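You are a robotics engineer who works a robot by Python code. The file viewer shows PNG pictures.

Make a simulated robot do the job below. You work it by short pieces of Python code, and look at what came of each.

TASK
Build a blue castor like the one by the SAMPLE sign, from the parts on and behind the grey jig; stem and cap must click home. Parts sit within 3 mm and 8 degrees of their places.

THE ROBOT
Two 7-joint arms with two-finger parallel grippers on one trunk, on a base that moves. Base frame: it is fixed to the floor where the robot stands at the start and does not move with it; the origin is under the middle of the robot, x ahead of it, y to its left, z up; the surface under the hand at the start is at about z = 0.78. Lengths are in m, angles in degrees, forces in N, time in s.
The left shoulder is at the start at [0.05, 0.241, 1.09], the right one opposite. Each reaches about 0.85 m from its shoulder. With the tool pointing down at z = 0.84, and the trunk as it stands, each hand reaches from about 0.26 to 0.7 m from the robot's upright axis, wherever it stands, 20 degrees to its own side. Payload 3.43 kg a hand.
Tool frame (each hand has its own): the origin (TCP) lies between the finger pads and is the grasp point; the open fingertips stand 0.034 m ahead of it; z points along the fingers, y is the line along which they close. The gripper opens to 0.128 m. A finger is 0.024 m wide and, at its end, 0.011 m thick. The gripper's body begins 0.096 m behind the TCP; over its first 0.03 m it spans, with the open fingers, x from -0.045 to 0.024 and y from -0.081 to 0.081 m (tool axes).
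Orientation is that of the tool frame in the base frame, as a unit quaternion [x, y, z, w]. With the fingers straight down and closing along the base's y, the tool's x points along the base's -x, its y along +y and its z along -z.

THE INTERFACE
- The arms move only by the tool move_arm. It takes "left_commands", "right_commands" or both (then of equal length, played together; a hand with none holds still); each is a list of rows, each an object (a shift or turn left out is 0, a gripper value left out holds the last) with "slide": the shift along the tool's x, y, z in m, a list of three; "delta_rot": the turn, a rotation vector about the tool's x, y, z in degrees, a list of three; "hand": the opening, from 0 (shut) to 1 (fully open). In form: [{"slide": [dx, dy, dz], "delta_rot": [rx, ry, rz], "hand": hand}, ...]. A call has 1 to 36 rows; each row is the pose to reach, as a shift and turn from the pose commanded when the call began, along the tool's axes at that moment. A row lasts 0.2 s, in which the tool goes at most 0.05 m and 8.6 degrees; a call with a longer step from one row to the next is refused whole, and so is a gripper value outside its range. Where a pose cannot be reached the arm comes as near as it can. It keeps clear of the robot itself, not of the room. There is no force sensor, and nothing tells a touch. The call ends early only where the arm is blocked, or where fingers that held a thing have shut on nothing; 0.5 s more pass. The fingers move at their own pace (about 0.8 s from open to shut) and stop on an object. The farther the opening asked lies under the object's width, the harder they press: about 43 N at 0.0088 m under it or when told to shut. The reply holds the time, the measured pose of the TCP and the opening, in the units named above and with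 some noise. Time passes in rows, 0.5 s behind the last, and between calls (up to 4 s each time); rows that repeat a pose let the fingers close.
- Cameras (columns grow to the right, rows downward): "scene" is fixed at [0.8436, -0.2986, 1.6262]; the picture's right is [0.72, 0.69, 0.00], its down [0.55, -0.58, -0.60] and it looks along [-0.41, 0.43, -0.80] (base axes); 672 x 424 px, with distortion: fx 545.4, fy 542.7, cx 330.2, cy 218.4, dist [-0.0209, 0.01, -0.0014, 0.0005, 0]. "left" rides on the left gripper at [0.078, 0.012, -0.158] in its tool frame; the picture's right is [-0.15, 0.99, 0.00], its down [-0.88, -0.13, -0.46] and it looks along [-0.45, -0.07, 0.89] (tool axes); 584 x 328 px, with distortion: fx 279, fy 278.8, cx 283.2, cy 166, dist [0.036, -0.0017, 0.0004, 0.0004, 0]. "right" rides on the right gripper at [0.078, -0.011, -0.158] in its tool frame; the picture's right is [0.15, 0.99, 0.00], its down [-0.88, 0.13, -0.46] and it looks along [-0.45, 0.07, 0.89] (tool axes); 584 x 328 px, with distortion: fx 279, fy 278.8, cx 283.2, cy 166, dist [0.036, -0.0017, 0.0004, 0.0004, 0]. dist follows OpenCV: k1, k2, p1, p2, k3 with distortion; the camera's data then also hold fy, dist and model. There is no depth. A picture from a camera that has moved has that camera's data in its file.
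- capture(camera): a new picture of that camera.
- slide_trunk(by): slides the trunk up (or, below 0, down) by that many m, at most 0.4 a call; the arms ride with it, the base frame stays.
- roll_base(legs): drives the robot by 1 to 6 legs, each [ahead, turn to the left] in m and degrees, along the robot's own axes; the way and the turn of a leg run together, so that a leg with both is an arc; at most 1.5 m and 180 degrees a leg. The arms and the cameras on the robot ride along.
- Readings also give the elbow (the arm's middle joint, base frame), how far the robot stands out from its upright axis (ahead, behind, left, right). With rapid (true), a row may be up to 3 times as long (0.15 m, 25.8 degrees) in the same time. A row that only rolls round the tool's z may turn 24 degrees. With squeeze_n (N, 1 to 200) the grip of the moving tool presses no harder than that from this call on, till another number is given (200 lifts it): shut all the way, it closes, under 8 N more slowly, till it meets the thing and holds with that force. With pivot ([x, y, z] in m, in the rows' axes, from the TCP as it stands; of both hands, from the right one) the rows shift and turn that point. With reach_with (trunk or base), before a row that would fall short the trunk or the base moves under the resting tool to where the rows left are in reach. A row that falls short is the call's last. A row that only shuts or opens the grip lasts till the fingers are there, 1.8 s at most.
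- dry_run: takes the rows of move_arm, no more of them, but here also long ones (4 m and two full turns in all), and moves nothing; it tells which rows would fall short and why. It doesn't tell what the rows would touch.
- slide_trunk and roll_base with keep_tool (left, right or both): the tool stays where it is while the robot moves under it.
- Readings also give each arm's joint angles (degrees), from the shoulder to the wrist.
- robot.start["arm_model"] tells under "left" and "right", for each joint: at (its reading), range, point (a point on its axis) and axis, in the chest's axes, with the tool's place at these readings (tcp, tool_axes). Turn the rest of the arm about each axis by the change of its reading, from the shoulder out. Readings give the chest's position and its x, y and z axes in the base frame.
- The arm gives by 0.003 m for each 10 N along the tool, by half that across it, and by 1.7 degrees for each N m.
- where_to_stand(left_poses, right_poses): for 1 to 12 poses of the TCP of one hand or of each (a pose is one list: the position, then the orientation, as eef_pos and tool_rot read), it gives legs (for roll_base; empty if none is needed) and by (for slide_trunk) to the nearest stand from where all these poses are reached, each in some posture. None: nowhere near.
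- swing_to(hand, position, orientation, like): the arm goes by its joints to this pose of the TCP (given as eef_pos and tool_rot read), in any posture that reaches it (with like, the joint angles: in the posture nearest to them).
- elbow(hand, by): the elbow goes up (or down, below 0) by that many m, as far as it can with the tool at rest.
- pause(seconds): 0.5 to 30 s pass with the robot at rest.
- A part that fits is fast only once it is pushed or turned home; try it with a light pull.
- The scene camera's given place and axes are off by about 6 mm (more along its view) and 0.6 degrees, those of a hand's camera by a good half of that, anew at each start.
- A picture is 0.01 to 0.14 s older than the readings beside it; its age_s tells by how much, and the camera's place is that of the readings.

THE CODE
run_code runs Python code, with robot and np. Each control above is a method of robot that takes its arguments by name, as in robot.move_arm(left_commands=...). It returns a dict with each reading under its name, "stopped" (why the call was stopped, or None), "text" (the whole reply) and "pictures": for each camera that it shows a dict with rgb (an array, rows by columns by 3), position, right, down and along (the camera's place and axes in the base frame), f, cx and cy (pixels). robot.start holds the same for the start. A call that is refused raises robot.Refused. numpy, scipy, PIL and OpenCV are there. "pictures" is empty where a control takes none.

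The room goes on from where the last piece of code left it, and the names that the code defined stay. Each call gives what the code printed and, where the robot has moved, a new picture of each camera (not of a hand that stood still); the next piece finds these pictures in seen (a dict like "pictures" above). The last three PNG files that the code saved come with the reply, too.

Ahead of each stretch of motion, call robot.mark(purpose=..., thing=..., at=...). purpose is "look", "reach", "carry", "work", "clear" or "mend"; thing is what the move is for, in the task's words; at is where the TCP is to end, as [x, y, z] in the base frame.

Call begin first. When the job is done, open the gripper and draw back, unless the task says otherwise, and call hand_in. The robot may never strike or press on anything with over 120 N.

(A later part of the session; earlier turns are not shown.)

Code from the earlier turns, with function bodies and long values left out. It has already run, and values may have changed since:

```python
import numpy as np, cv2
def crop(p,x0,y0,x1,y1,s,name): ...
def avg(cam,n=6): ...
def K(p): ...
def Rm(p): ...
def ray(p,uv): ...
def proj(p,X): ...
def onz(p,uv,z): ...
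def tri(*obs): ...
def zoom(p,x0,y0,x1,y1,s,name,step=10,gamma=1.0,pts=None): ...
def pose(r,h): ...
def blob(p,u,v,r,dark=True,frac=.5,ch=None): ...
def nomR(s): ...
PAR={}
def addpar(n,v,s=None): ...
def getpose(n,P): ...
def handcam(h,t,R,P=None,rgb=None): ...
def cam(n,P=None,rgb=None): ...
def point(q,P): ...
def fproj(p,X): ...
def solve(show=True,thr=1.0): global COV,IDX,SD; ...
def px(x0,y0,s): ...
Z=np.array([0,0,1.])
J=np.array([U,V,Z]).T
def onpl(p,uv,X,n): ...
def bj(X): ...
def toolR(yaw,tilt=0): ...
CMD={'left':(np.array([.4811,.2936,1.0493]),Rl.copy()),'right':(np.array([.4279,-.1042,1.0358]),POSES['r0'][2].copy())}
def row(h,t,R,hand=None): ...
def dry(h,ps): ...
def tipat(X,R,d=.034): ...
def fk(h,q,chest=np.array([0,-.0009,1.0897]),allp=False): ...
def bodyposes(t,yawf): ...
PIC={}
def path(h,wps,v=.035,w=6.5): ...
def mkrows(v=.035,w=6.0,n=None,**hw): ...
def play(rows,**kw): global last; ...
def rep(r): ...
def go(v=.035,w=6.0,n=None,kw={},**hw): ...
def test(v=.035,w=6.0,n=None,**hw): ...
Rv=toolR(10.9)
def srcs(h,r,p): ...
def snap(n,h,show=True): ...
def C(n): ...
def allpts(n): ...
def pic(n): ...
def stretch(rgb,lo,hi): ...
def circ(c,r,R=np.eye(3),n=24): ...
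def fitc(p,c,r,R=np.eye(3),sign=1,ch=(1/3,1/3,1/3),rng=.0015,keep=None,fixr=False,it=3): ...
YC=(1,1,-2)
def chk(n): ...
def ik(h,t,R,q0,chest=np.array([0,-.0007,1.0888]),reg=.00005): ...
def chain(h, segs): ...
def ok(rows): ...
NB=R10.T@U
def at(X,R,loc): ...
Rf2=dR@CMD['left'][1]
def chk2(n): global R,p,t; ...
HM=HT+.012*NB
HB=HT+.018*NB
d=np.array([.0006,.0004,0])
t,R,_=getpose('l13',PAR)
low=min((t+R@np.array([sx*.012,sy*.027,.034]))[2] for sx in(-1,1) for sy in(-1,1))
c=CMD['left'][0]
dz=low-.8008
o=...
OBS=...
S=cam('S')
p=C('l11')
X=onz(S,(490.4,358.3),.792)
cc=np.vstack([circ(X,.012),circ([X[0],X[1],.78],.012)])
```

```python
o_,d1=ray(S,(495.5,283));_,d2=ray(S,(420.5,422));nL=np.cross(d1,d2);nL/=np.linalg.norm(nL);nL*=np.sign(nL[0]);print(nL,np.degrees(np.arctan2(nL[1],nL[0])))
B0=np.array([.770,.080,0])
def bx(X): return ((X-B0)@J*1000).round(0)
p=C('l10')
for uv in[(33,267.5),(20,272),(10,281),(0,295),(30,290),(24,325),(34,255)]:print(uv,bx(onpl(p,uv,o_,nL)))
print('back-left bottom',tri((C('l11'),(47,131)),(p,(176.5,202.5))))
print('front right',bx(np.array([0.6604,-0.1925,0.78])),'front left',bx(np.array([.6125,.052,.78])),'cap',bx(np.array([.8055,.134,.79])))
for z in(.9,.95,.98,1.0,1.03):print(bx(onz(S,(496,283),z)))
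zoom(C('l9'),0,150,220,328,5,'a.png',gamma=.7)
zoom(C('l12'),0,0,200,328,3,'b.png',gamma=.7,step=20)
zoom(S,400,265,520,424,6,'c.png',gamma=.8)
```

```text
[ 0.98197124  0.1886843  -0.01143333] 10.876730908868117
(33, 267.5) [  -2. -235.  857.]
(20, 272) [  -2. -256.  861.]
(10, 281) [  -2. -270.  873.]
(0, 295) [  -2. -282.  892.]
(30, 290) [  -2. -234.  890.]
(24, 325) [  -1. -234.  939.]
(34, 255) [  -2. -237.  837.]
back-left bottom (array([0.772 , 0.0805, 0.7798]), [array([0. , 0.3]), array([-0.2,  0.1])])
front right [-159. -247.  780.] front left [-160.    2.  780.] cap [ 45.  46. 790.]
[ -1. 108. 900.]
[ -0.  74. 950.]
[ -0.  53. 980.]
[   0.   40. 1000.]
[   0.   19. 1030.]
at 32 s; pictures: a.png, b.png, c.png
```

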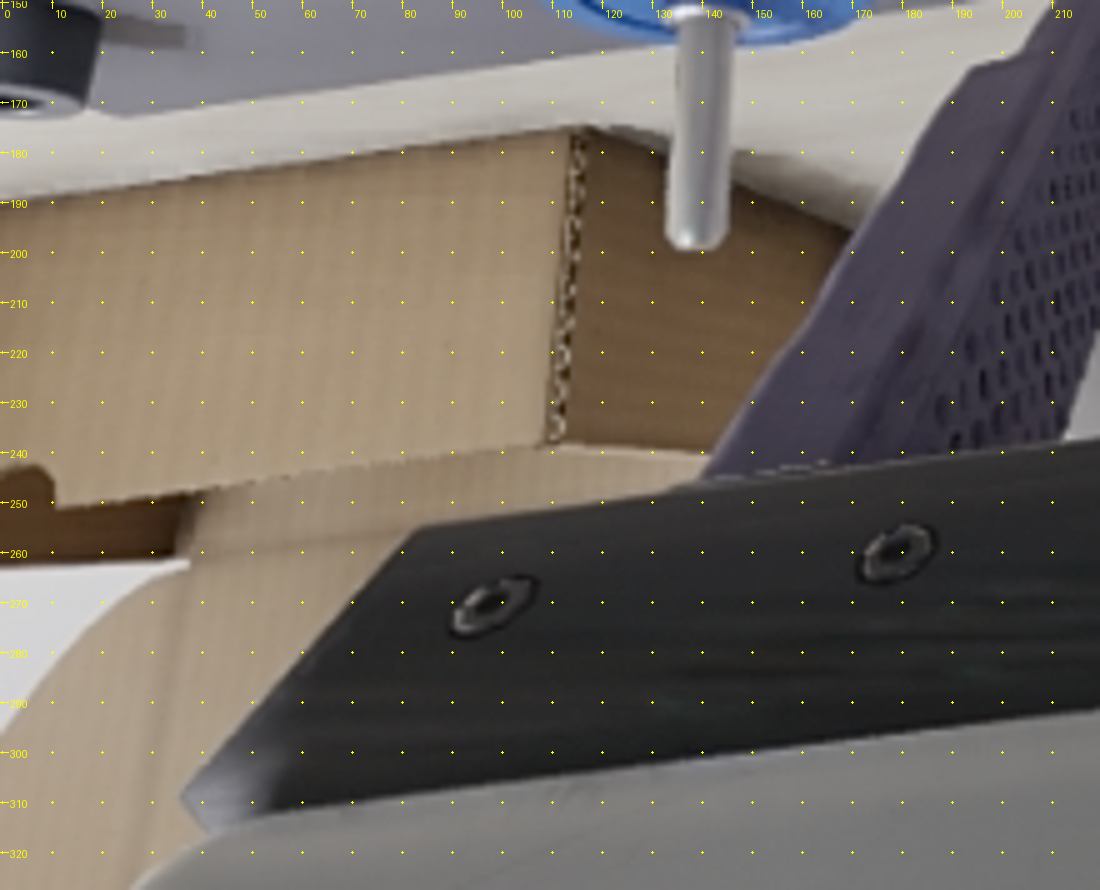

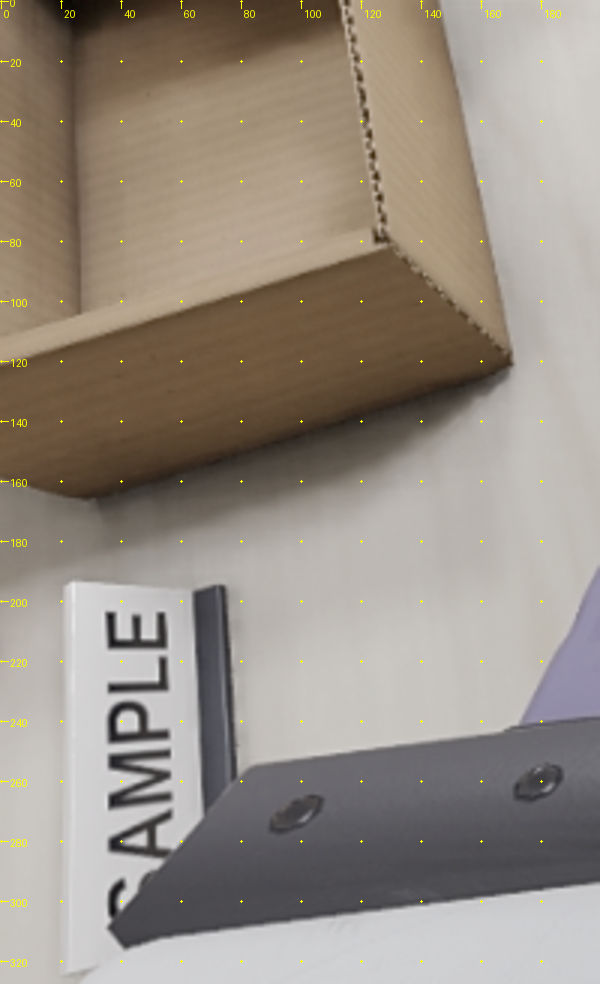

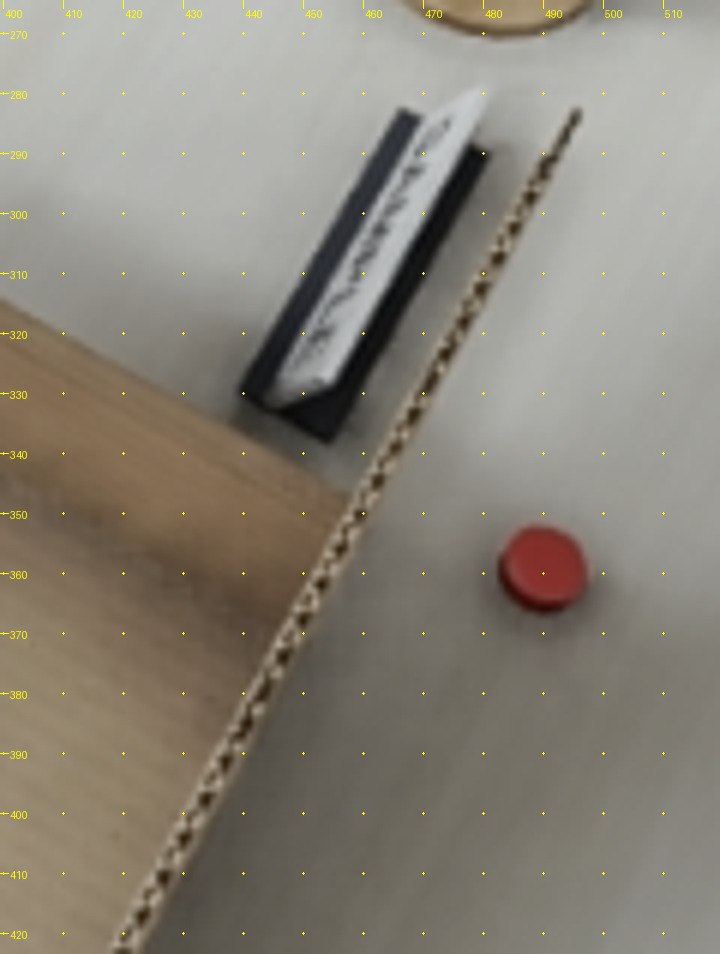

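```python
WH=PAR['Xwheel'].copy();c=CMD['left'][0]
mv=dict(left=[(c+[0,.025,.04],Rf2),([.53,.275,.94],toolR(125,-43),.33)],right=[([WH[0],WH[1]-.001,.848],Rv,.6)])
rows=mkrows(.025,**mv)
if ok(rows):
    robot.mark(purpose='reach',thing='blue wheel',at=[WH[0],WH[1],.817])
    play(rows);snap('r2','right');p=C('r2');PIC['S16']=avg('scene',4)['rgb']
    zoom(p,215,70,345,180,8,'a.png',gamma=.7,step=5,pts=allpts('r2'))
    zoom(cam('S',rgb=PIC['S16']),320,205,375,270,14,'b.png',gamma=.6,step=5)
```

```text
every row is in reach
t 34.8 stopped None chest [-0.0002, -0.0006, 1.0897]
left cmd [0.53  0.275 0.94 ] err mm [-0.5  1.5  0. ] deg [-0.11 -0.07 -0.06] w 0.042 [84.1, 72.1, -79.0, 100.1, -69.1, 57.7, -32.5]
right cmd [ 0.5435 -0.1588  0.848 ] err mm [ 0.5  0.  -0.2] deg [-0.03  0.34  0.24] w 0.0768 [90.4, 28.3, -91.7, 77.1, -89.2, 88.8, -142.4]
r2 eef [ 0.51  0.04 -0.2  -0.03  0.34  0.24]
r2 fk [ 0.53 -0.18  0.05 -0.07  0.21  0.28]
r2 cam [ 0.69  0.57 -0.05 -0.02  0.27  0.25]
at 35 s; pictures: scene, right, left, a.png, b.png
```

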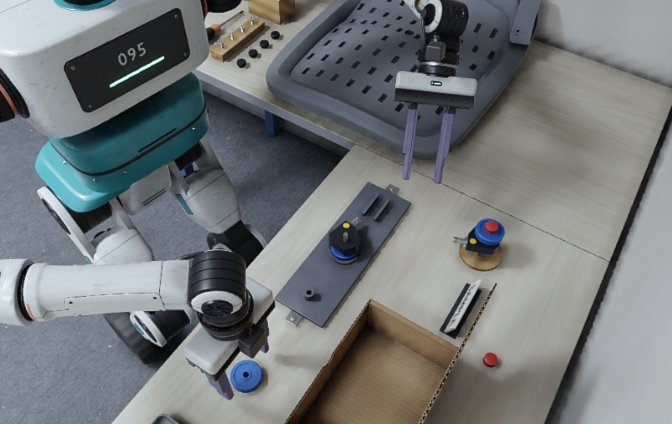

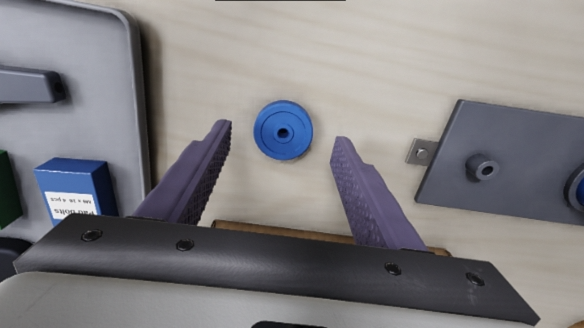

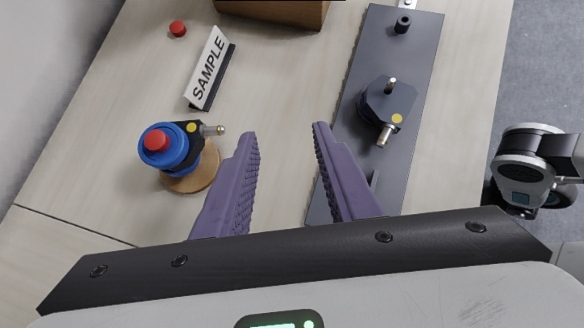

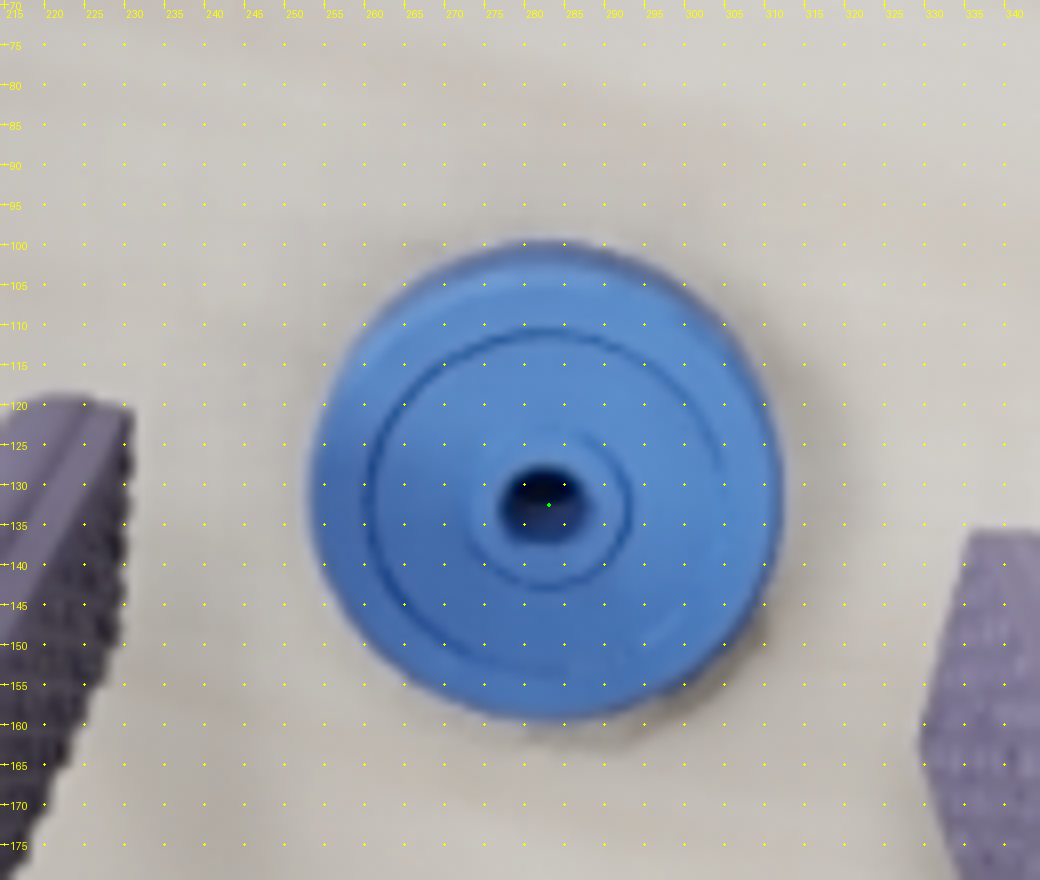

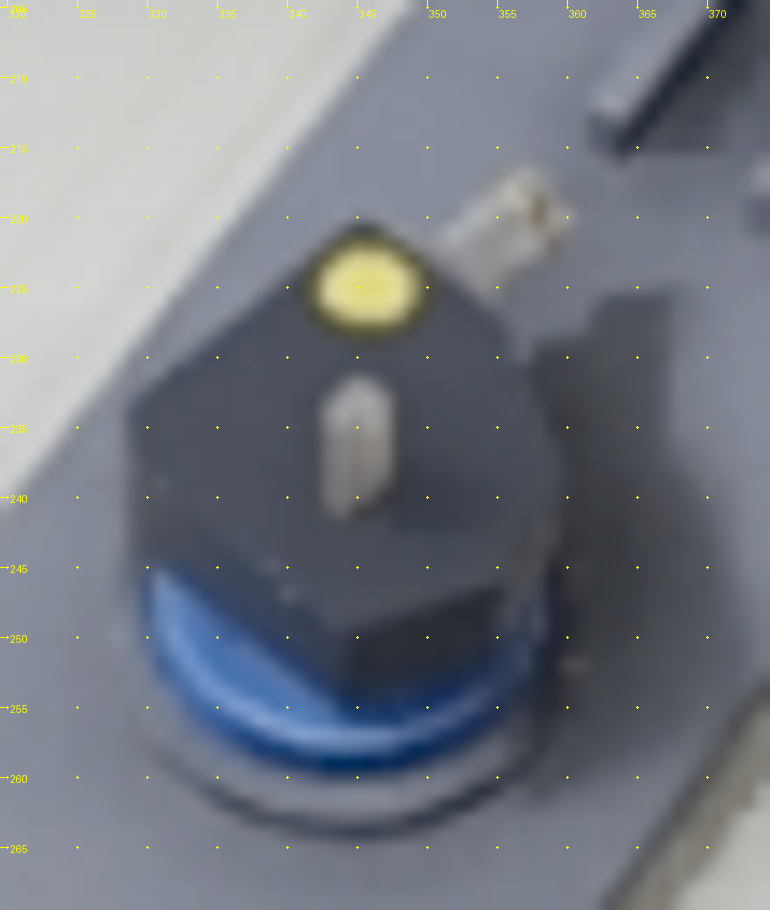

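```python
snap('l16','left');p=C('r2')
w=fitc(p,PAR['Xwheel'],.0045);ho=fitc(p,onz(p,blob(p,486,170,8)[0],.8037),.0045)
q=C('l16');ho2=fitc(q,onz(q,blob(q,405,18,6)[0],.8037),.0045)
OBS+=[('r2','wheel',w,.25),('r2','holder',ho,.25),('l16','holder',ho2,.25),('r2',('tip','r2',1,-1),(231.3,120.7),.5),('r2',('tip','r2',1,1),(335.7,135.7),.5),('r2',('tip','r2',-1,1),(329,162),.6)]
solve(False)
t,R,_=getpose('r2',PAR);off=t-CMD['right'][0];WH=PAR['Xwheel'].copy();print(off,WH)
tg=np.array([WH[0],WH[1],.7828])-R[:,2]*.034-off
play(chain('right',[('go',[(tg,Rv,.5)],.012),('grip',0.)]))
snap('r3','right');p=C('r3');w3=fitc(p,WH,.0045)
zoom(p,215,85,345,195,8,'a.png',gamma=.7,step=5,pts=allpts('r3'))
zoom(q,125,105,235,200,9,'b.png',gamma=.7,step=5);zoom(q,345,60,425,155,9,'c.png',gamma=.7,step=5,pts=allpts('l16'))
```

```text
l16 eef [-0.5   1.5   0.   -0.11 -0.07 -0.06]
l16 fk [-0.26  0.67 -1.14 -0.19 -0.06  0.05]
l16 cam [ 0.15  1.11 -0.06 -0.18 -0.12  0.03]
  circle [282.51 132.84] r 4.49 n 48 rms 0.06 c [ 543.8 -158.3  793.3]
  circle [486.92 170.18] r 4.28 n 48 rms 0.1 c [514.6  10.9 803.7]
  circle [404.54  19.1 ] r 4.47 n 48 rms 0.1 c [514.1  10.1 803.7]
cost 60.3 n 205
[ 0.00038065  0.00041735 -0.00013029] [ 0.54354431 -0.15800566  0.79319469]
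t 37.2 stopped None chest [-0.0002, -0.0006, 1.0897]
left cmd [0.53  0.275 0.94 ] err mm [-0.5  1.3 -0.2] deg [-0.22 -0.05 -0.15] w 0.042 [84.1, 72.1, -78.9, 100.1, -69.1, 57.8, -32.6]
right cmd [ 0.5433 -0.1584  0.8169] err mm [ 1.3 -0.3 -0.2] deg [-0.03  0.34  0.24] w 0.0487 [87.5, 28.1, -92.8, 76.7, -91.0, 85.9, -142.5]
r3 eef [ 1.27 -0.3  -0.23 -0.03  0.34  0.24]
r3 fk [ 0.01 -0.52  0.17 -0.06  0.36  0.28]
r3 cam [ 0.53 -0.04  1.24 -0.04  0.24  0.25]
  circle [281.72 147.31] r 4.45 n 48 rms 0.15 c [ 543.7 -158.8  793.2]
at 37 s; pictures: scene, right, a.png, b.png, c.png
```

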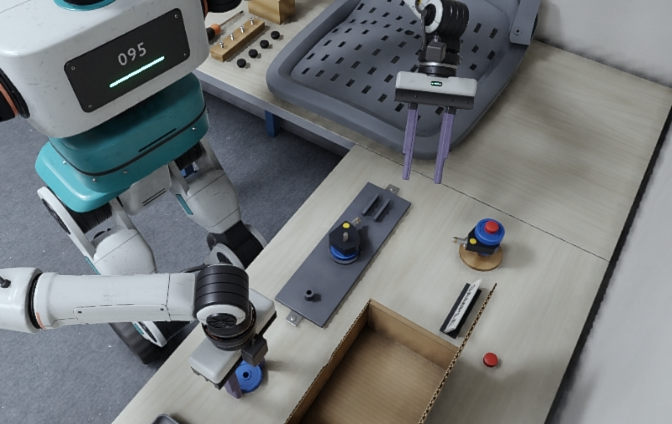

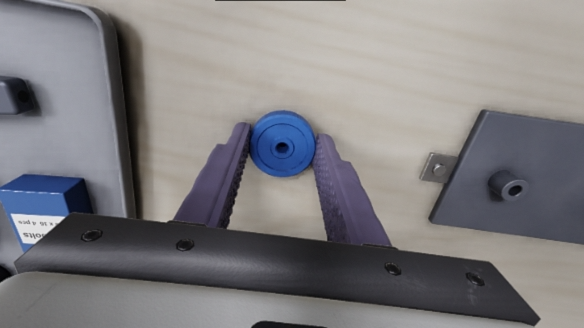

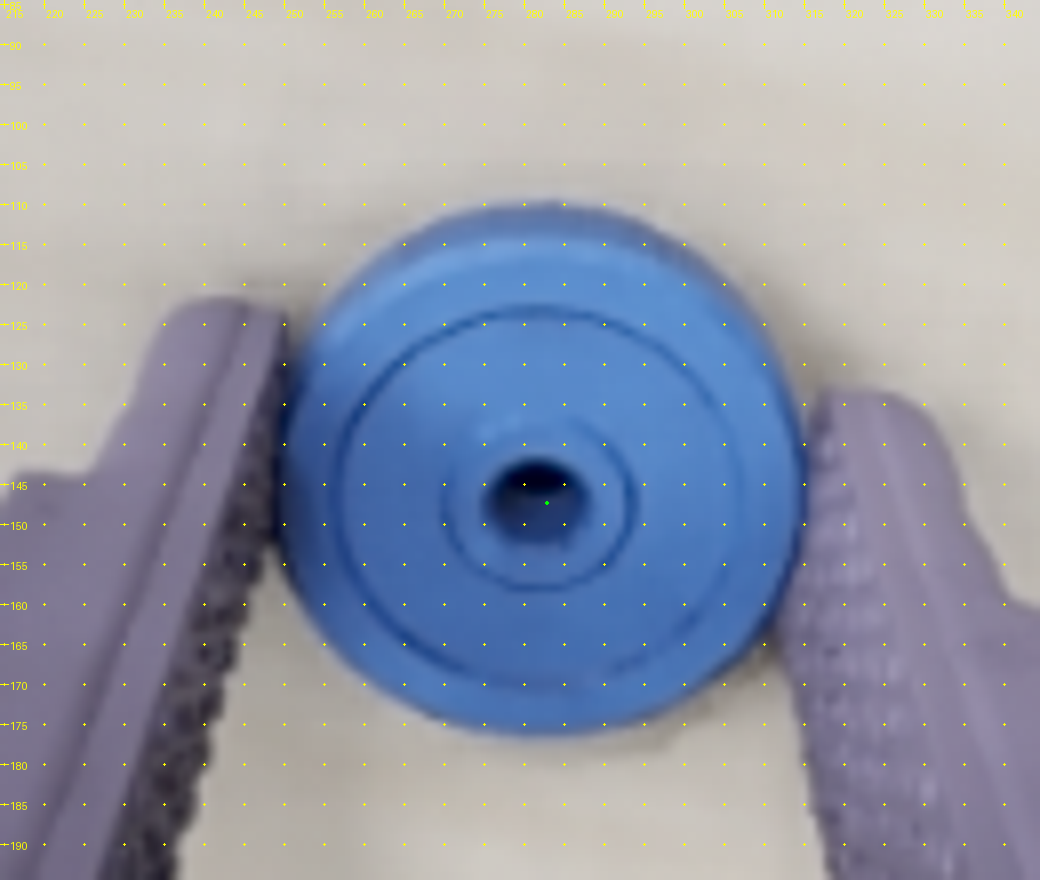

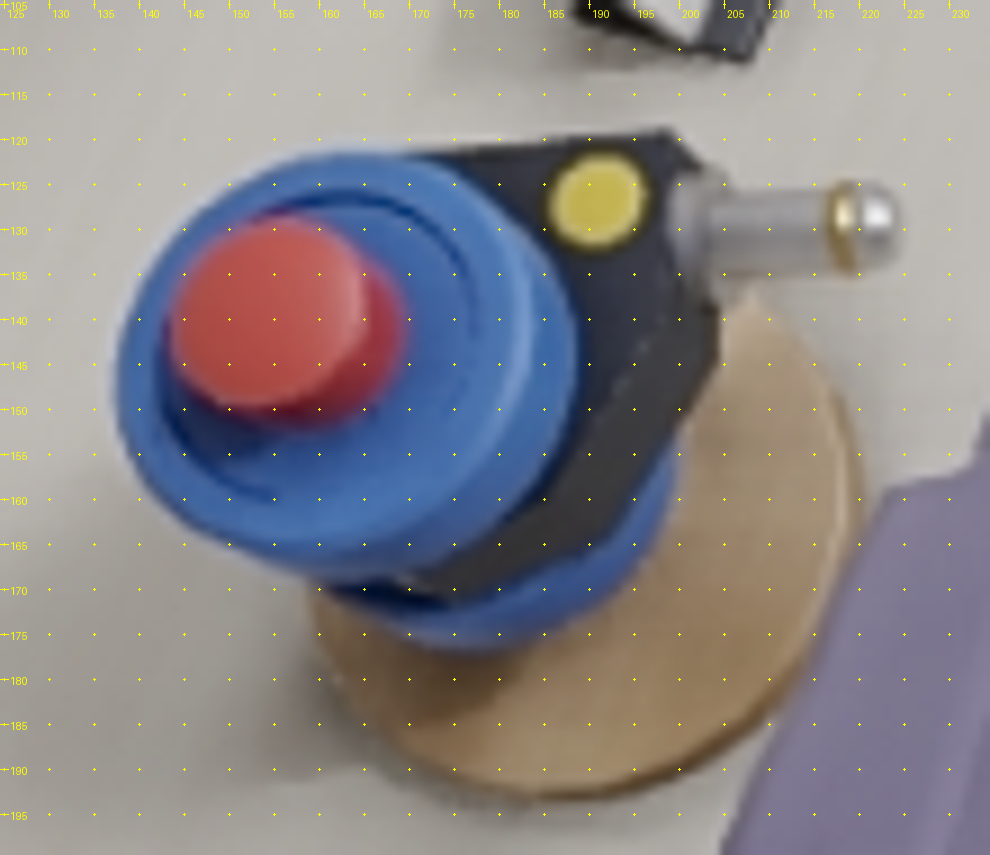

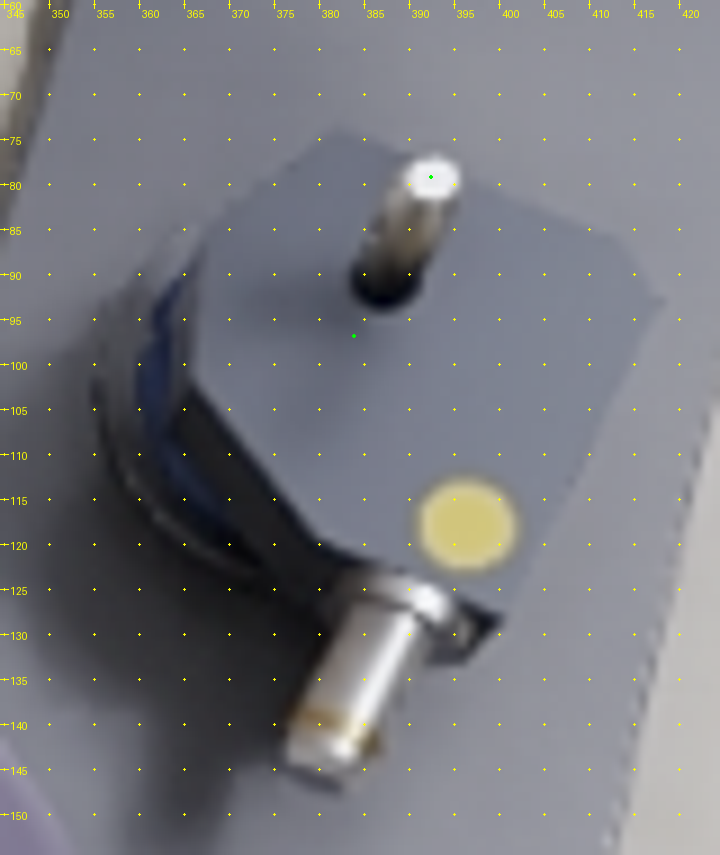

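```python
ho=fitc(p,onz(p,blob(p,515,191,9)[0],.8037),.0045)
addpar('Xdot2',[.4707,.1511,.82]);d16=blob(q,396,118,9,dark=False,ch=YC)
OBS+=[('r3','holder',ho,.25),('l16','axtop',(392.6,79.3),.25),('l16','dot2',d16[0],.2),('l15','dot2',(313.72,166.6),.2),('S','dot2',(345.79,224.98),.25)]
solve(False);p=C('r3');t,R,_=getpose('r3',PAR)
WT=R.T@(onz(p,w3,PAR['Xwheel'][2])-t);NW=R.T@-Z;WB=WT+.0135*NW;print(WT,WB)
AX=PAR['Xaxtop'].copy();Rw=toolR(20);c=CMD['right'][0];off=t+R@WB-(c+Rv@WB)
tg=at(AX+.004*Z,Rw,WB)-off
robot.mark(purpose='carry',thing='blue wheel',at=(tg-.026*Z).tolist())
rows=chain('right',[('go',[(c+[0,.004,.03],Rv),([.52,-.02,.895],toolR(15)),(tg+[.002,-.02,.016],Rw),(tg,Rw)],.03)])
if ok(rows):
    play(rows);snap('r4','right');p=C('r4');PIC['l16b']=avg('left',4)['rgb'];PIC['S17']=avg('scene',4)['rgb']
    zoom(p,135,85,345,195,6,'a.png',gamma=.7,step=10,pts=allpts('r4'))
    zoom(cam('l16',rgb=PIC['l16b']),345,30,445,155,8,'b.png',gamma=.7,step=5,pts=allpts('l16'))
```

```text
circle [514.5  190.04] r 4.38 n 48 rms 0.15 c [514.7  10.8 803.7]
cost 60.9 n 212
[ 0.00005495 -0.00007758  0.0242108 ] [-0.00001969 -0.00008317  0.03771059]
every row is in reach
t 40.3 stopped None chest [0.0012, -0.0001, 1.0903]
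left cmd [0.53  0.275 0.94 ] err mm [-0.5  1.2 -0.2] deg [-0.22 -0.05 -0.15] w 0.042 [84.0, 72.1, -79.0, 100.1, -69.1, 57.7, -32.7]
right cmd [0.4929 0.1239 0.8832] err mm [-0.3  1.4  0.2] deg [-0.07 -0.25 -0.08] w 0.0487 [93.8, -16.2, -90.1, 47.6, -86.6, 91.4, -136.0]
r4 eef [-0.26  1.4   0.25 -0.07 -0.25 -0.08]
r4 fk [ 0.64  1.44  0.11  0.14 -0.17 -0.16]
r4 cam [-0.88  1.5   0.43  0.13 -0.16 -0.21]
at 40 s; pictures: scene, right, a.png, b.png
```

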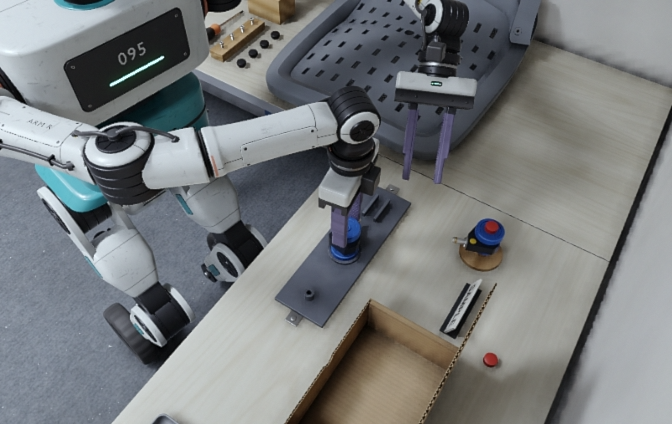

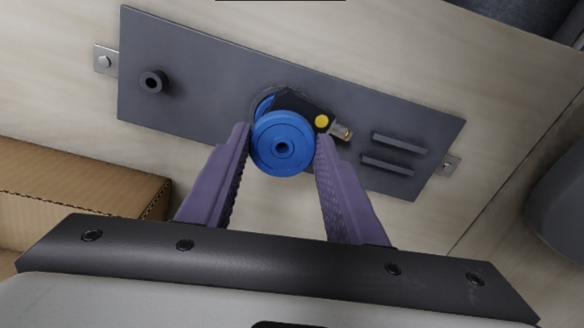

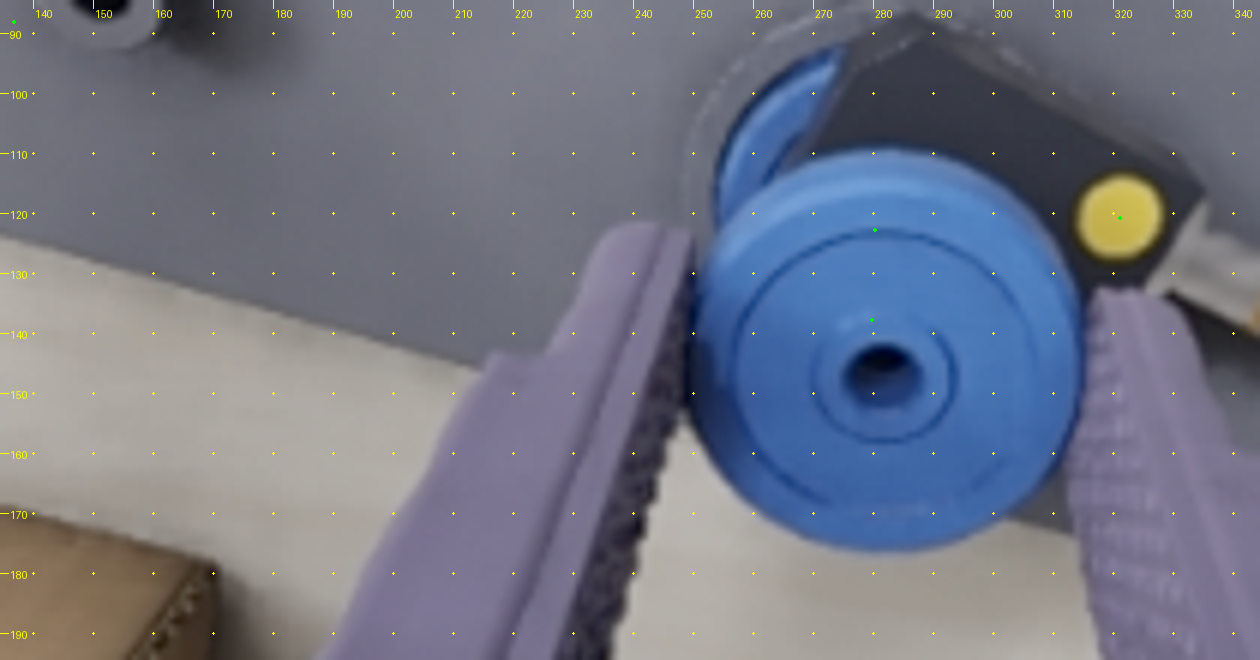

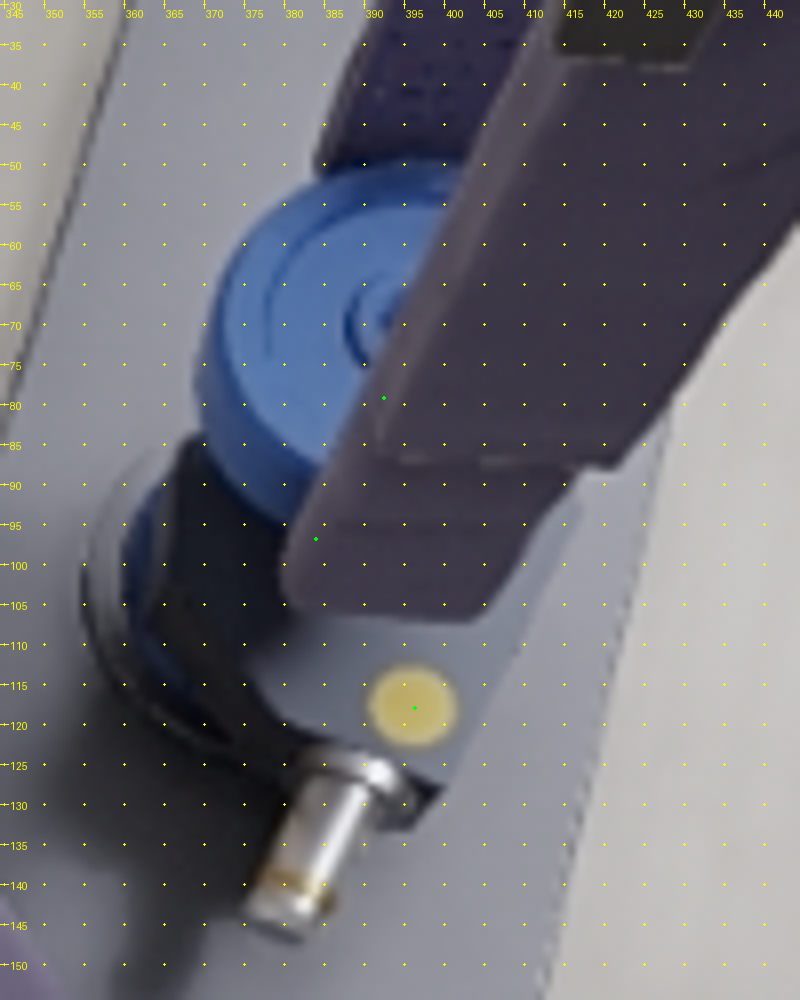

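```python
def chk3(n,new=True):
    global t,R,p
    if new:snap(n,'right',False)
    p=C(n);ho=fitc(p,onz(p,blob(p,*proj(p,PAR['Xholder'])[0],7)[0],.8037),.0045);dd=blob(p,*proj(p,PAR['Xdot2'])[0],11,dark=False,ch=YC)
    t,R,_=getpose(n,PAR);fitc(p,t+R@WT,.0045);print(dd)
    return [(n,'holder',ho,.2),(n,'dot2',dd[0],.2)]
OBS+=chk3('r4',False);solve(False);t,R,_=getpose('r4',PAR)
d=PAR['Xaxtop']-t-R@WB;print('wheel->axle',(d*1000).round(2),R@NW,'off',((t-CMD['right'][0])*1000).round(2))
q=cam('l16',rgb=PIC['l16b']);print(blob(q,396,118,9,dark=False,ch=YC),d16)
cc=np.vstack([circ(t+R@WT,.0085),circ(t+R@WT,.018)])
zoom(q,360,40,420,100,15,'b.png',gamma=.7,step=5,pts=proj(q,cc));zoom(C('r4'),245,105,320,180,12,'a.png',gamma=.7,step=5,pts=proj(C('r4'),cc))
```

```text
circle [150.76  82.53] r 4.47 n 48 rms 0.11 c [514.5  11.4 803.7]
  circle [281.71 147.3 ] r 4.5 n 48 rms 0.1 c [492.8 125.3 859.2]
((321.21, 120.71), (12.7, 13.7))
cost 61.5 n 216
wheel->axle [ 0.3  -1.49 -3.94] [ 0.00859299  0.00246214 -0.99996005] off [-0.24  1.27  0.43]
((396.05, 117.87), (9.3, 10.2)) ((396.36, 117.93), (9.3, 10.3))
at 40 s; pictures: b.png, a.png
```

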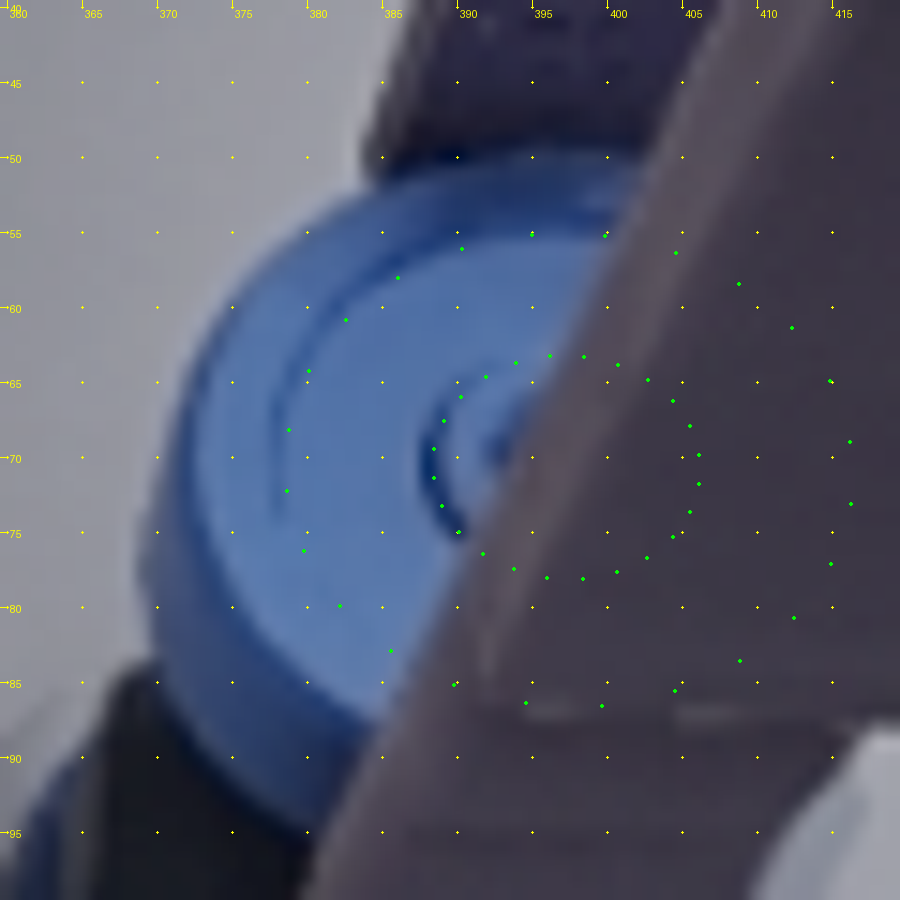

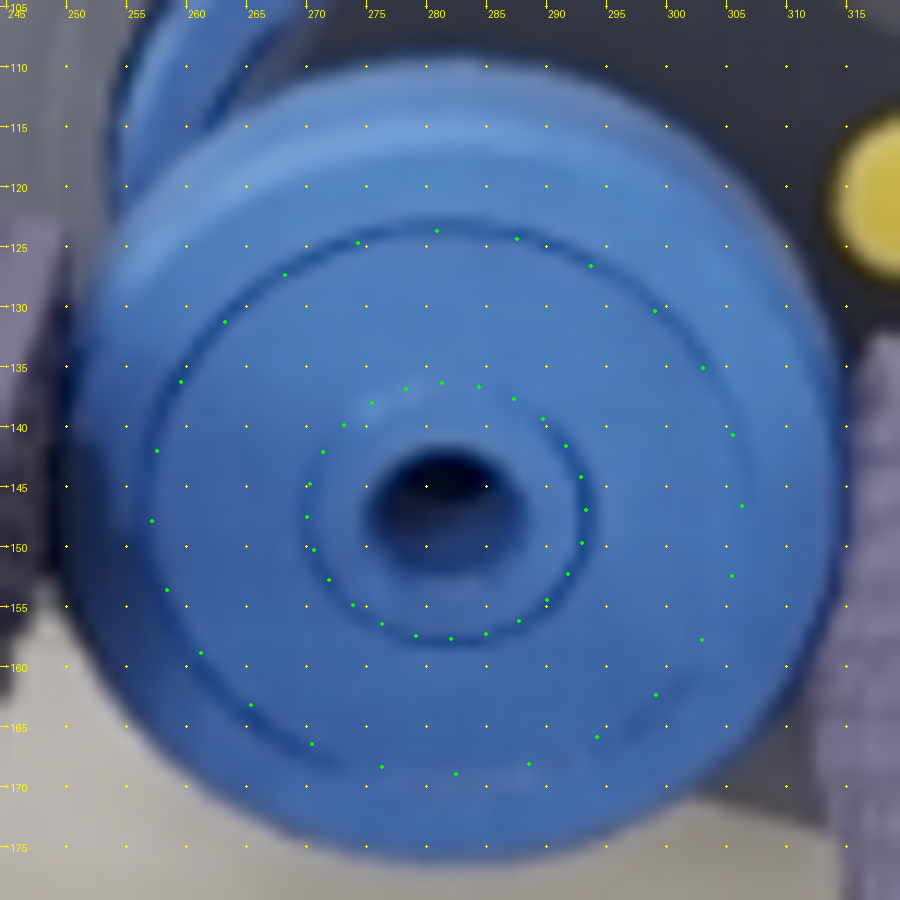

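```python
c=CMD['right'][0];d=np.array([.0002,-.0013,0])
go(v=.003,right=[(c+d-.0025*Z,Rw),(c+d-.012*Z,Rw)])
OBS+=chk3('r5');solve(False);t,R,_=getpose('r5',PAR)
d=PAR['Xaxtop']-t-R@WB;print('wheel->axle',(d*1000).round(2),R@NW,'off',((t-CMD['right'][0])*1000).round(2))
zoom(C('r5'),245,105,320,180,12,'a.png',gamma=.7,step=5,pts=proj(C('r5'),circ(PAR['Xaxtop'],.003)))
```

```text
t 42.0 stopped None chest [0.0012, -0.0001, 1.0903]
left cmd [0.53  0.275 0.94 ] err mm [-0.5  1.3 -0.3] deg [-0.22 -0.05 -0.15] w 0.042 [84.0, 72.1, -79.0, 100.1, -69.1, 57.7, -32.7]
right cmd [0.4931 0.1226 0.8712] err mm [-0.1 -0.1 -0.7] deg [-0.07 -0.25 -0.08] w 0.0487 [92.6, -15.7, -90.9, 48.4, -87.2, 90.3, -135.8]
  circle [146.6   86.66] r 4.51 n 48 rms 0.08 c [515.   10.1 803.7]
  circle [281.84 147.25] r 4.53 n 48 rms 0.1 c [493.  122.4 847.3]
((324.52, 126.36), (13.0, 14.1))
cost 65.4 n 220
  res l3 ('tip', 'l3', 1, 1) [1.  0.3]
wheel->axle [0.41 0.3  7.94] [ 0.00820192  0.00223114 -0.99996387] off [-0.48  0.72  0.48]
at 42 s; pictures: scene, right, a.png
```

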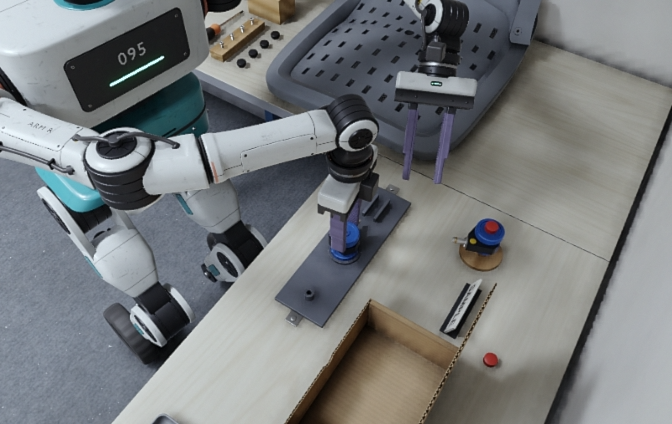

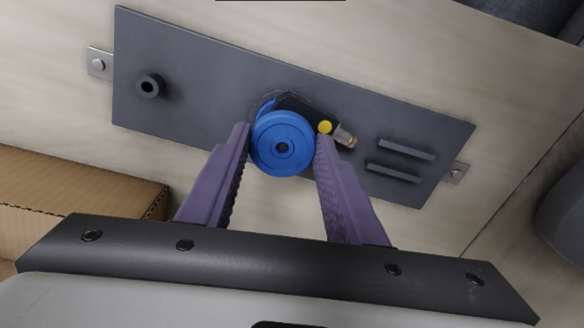

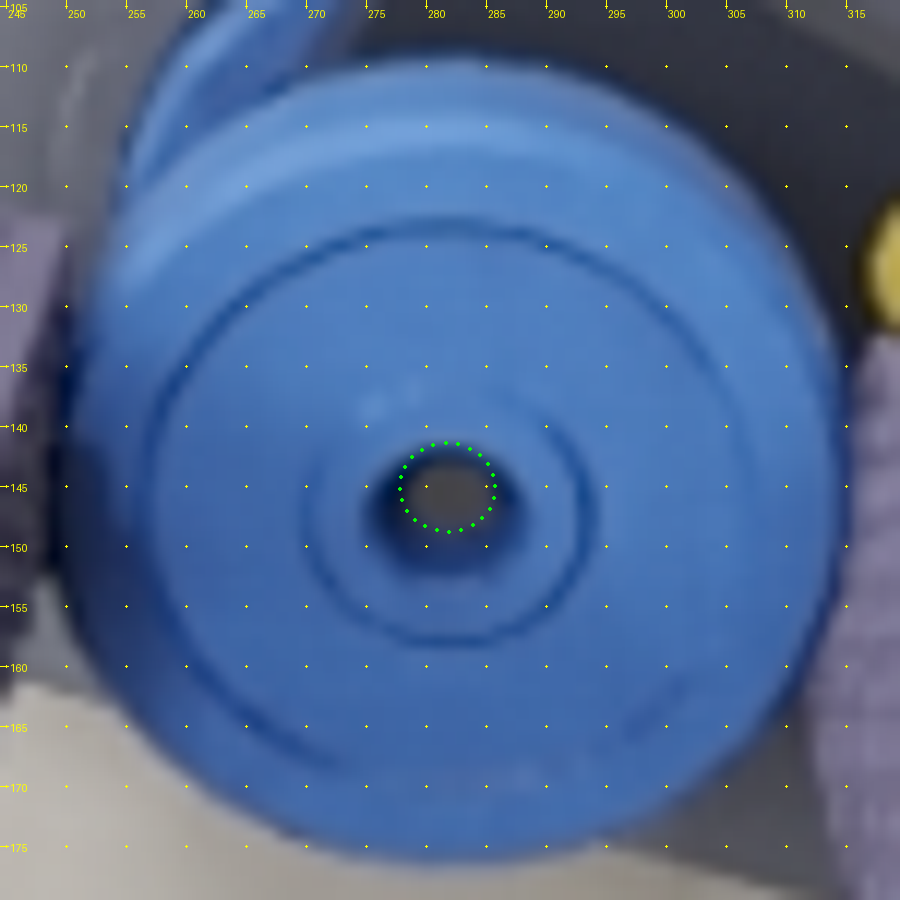

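```python
c=CMD['right'][0]
go(v=.005,right=[(c+[.0003,.0002,-.0165],Rw)])
chk3('r6');print('lower face',(t+R@WB))
zoom(C('r6'),245,105,345,180,10,'a.png',gamma=.7,step=5,pts=proj(C('r6'),circ(PAR['Xaxtop'],.003)))
if (t+R@WB)[2]<.8215:
    c=CMD['right'][0];home=[.40,-.20,.93]
    robot.mark(purpose='clear',thing='blue wheel',at=home)
    rows=chain('right',[('grip',.55),('go',[(c+[0,0,.035],Rw),(c+[-.02,-.06,.062],toolR(18)),(home,toolR(0))],.035)])
    if ok(rows): play(rows)
    snap('l17','left',False);q=C('l17')
    zoom(q,345,45,435,155,9,'b.png',gamma=.7,step=5,pts=allpts('l17'))
    zoom(q,155,5,205,50,16,'c.png',gamma=.8,step=5)
```

```text
t 43.5 stopped None chest [0.0009, -0.0002, 1.0904]
left cmd [0.53  0.275 0.94 ] err mm [-0.8  1.2  0.1] deg [-0.13 -0.1  -0.11] w 0.042 [84.0, 72.1, -79.0, 100.1, -69.1, 57.7, -32.7]
right cmd [0.4934 0.1228 0.8547] err mm [-0.8  1.5  2.4] deg [-0.09 -0.13 -0.08] w 0.0487 [91.1, -15.8, -91.7, 48.1, -87.9, 89.2, -136.0]
  circle [138.7   89.92] r 4.49 n 48 rms 0.09 c [514.   11.5 803.7]
  circle [281.8  148.06] r 5.23 n 45 rms 0.06 c [493.3 123.9 832.6]
((326.2, 131.04), (11.6, 14.1))
lower face [0.49298401 0.1235511  0.81911202]
every row is in reach
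t 47.1 stopped None chest [-0.0002, -0.0001, 1.0908]
left cmd [0.53  0.275 0.94 ] err mm [-0.7  1.2  0. ] deg [-0.22 -0.05 -0.15] w 0.042 [84.1, 72.1, -78.9, 100.1, -69.1, 57.8, -32.6]
right cmd [ 0.4  -0.2   0.93] err mm [0.5 0.6 1.1] deg [0.23 0.23 0.  ] w 0.0705 [98.4, 49.6, -85.3, 115.1, -80.1, 97.6, -113.6]
at 47 s; pictures: scene, right, a.png, b.png, c.png
```

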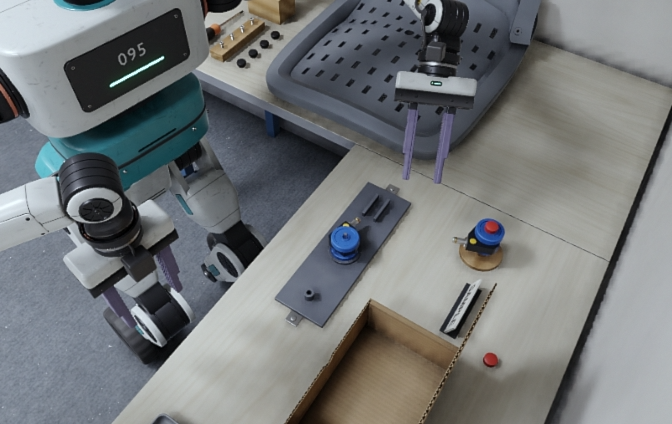

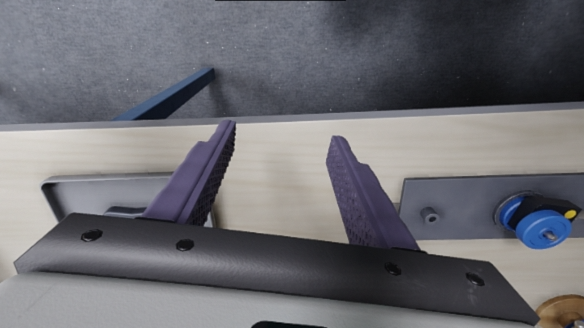

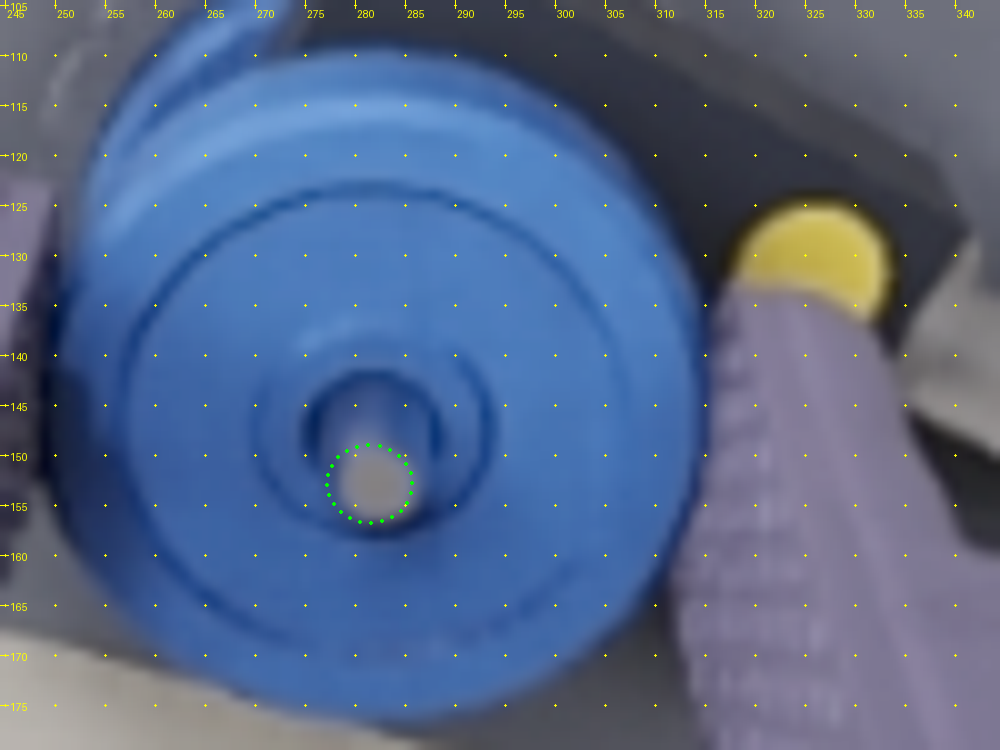

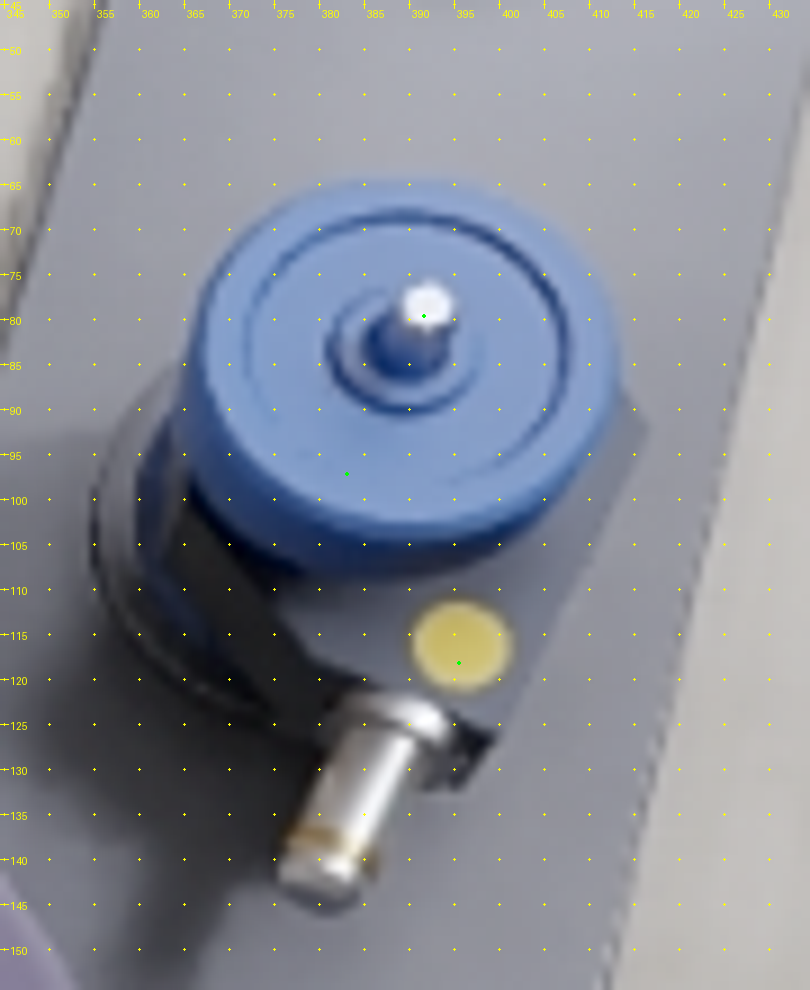

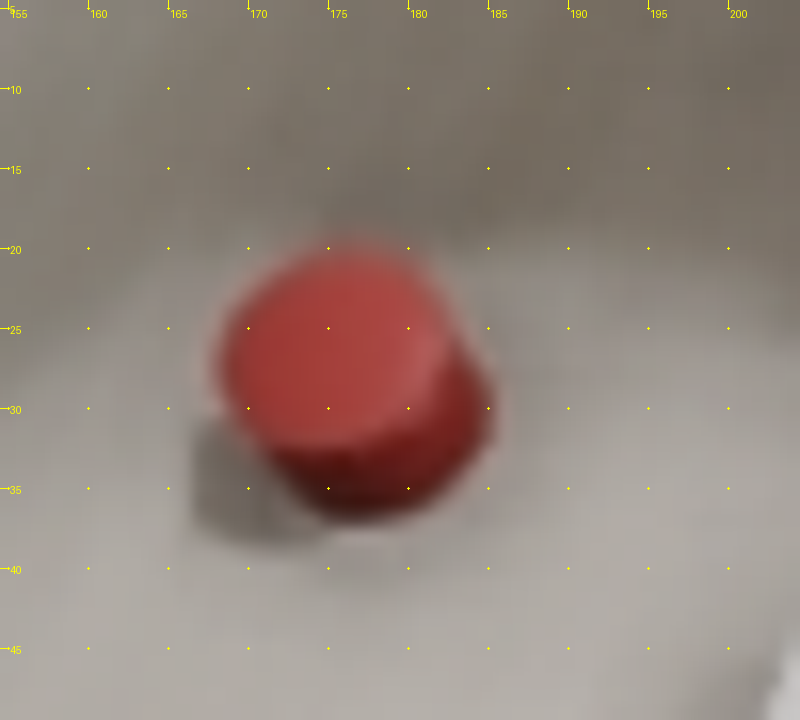

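```python
S=cam('S');q=C('l17')
print(tri((S,(490.4,358.4)),(q,(175.2,26.3))));CAP=tri((S,(490.4,358.4)),(q,(175.2,26.3)))[0]
print('sample cap',tri((S,px(440,205,12)(625,255)),(C('l16'),(154.3,139.2)),(C('l0'),px(255,160,12)(617,715))),'dot',tri((S,px(440,205,12)(397,433)),(C('l16'),(191,126.7)),(C('l0'),px(255,160,12)(356,566))))
print('wall',onz(S,(608,262),.78),onz(S,(545,423),.78),bx(onz(S,(608,262),.78)))
from scipy.spatial import cKDTree
def boxp(x,y,z,s=.008): return np.array(np.meshgrid(*[np.linspace(a,b,int((b-a)/s)+2) for a,b in(x,y,z)])).reshape(3,-1).T
def handpts(w): return np.vstack([boxp((-.013,.013),(-w/2-.012,w/2+.012),(0,.034)),boxp((-.013,.013),(-w/2-.022,w/2+.022),(-.096,0)),boxp((-.045,.024),(-.083,.083),(-.16,-.096)),boxp((.02,.105),(-.018,.04),(-.2,-.145)),boxp((-.055,.055),(-.055,.055),(-.3,-.16))])
from matplotlib.path import Path
```

```text
(array([0.8061, 0.1342, 0.79  ]), [array([ 0.1, -0. ]), array([ 0.1, -0. ])])
sample cap (array([0.6744, 0.2998, 0.8663]), [array([ 0., -0.]), array([ 0. , -0.1]), array([ 0. , -0.1])]) dot (array([0.6631, 0.2677, 0.8427]), [array([-0.1,  0. ]), array([-0.1,  0. ]), array([0.1, 0.1])])
wall [0.85669426 0.44873188 0.78      ] [0.92468083 0.10974215 0.78      ] [155. 346. 780.]
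Traceback (most recent call last):
  File "code43", line 9, in <module>
    from matplotlib.path import Path
ModuleNotFoundError: No module named 'matplotlib'
at 47 s; pictures: none, as the robot has not moved
```

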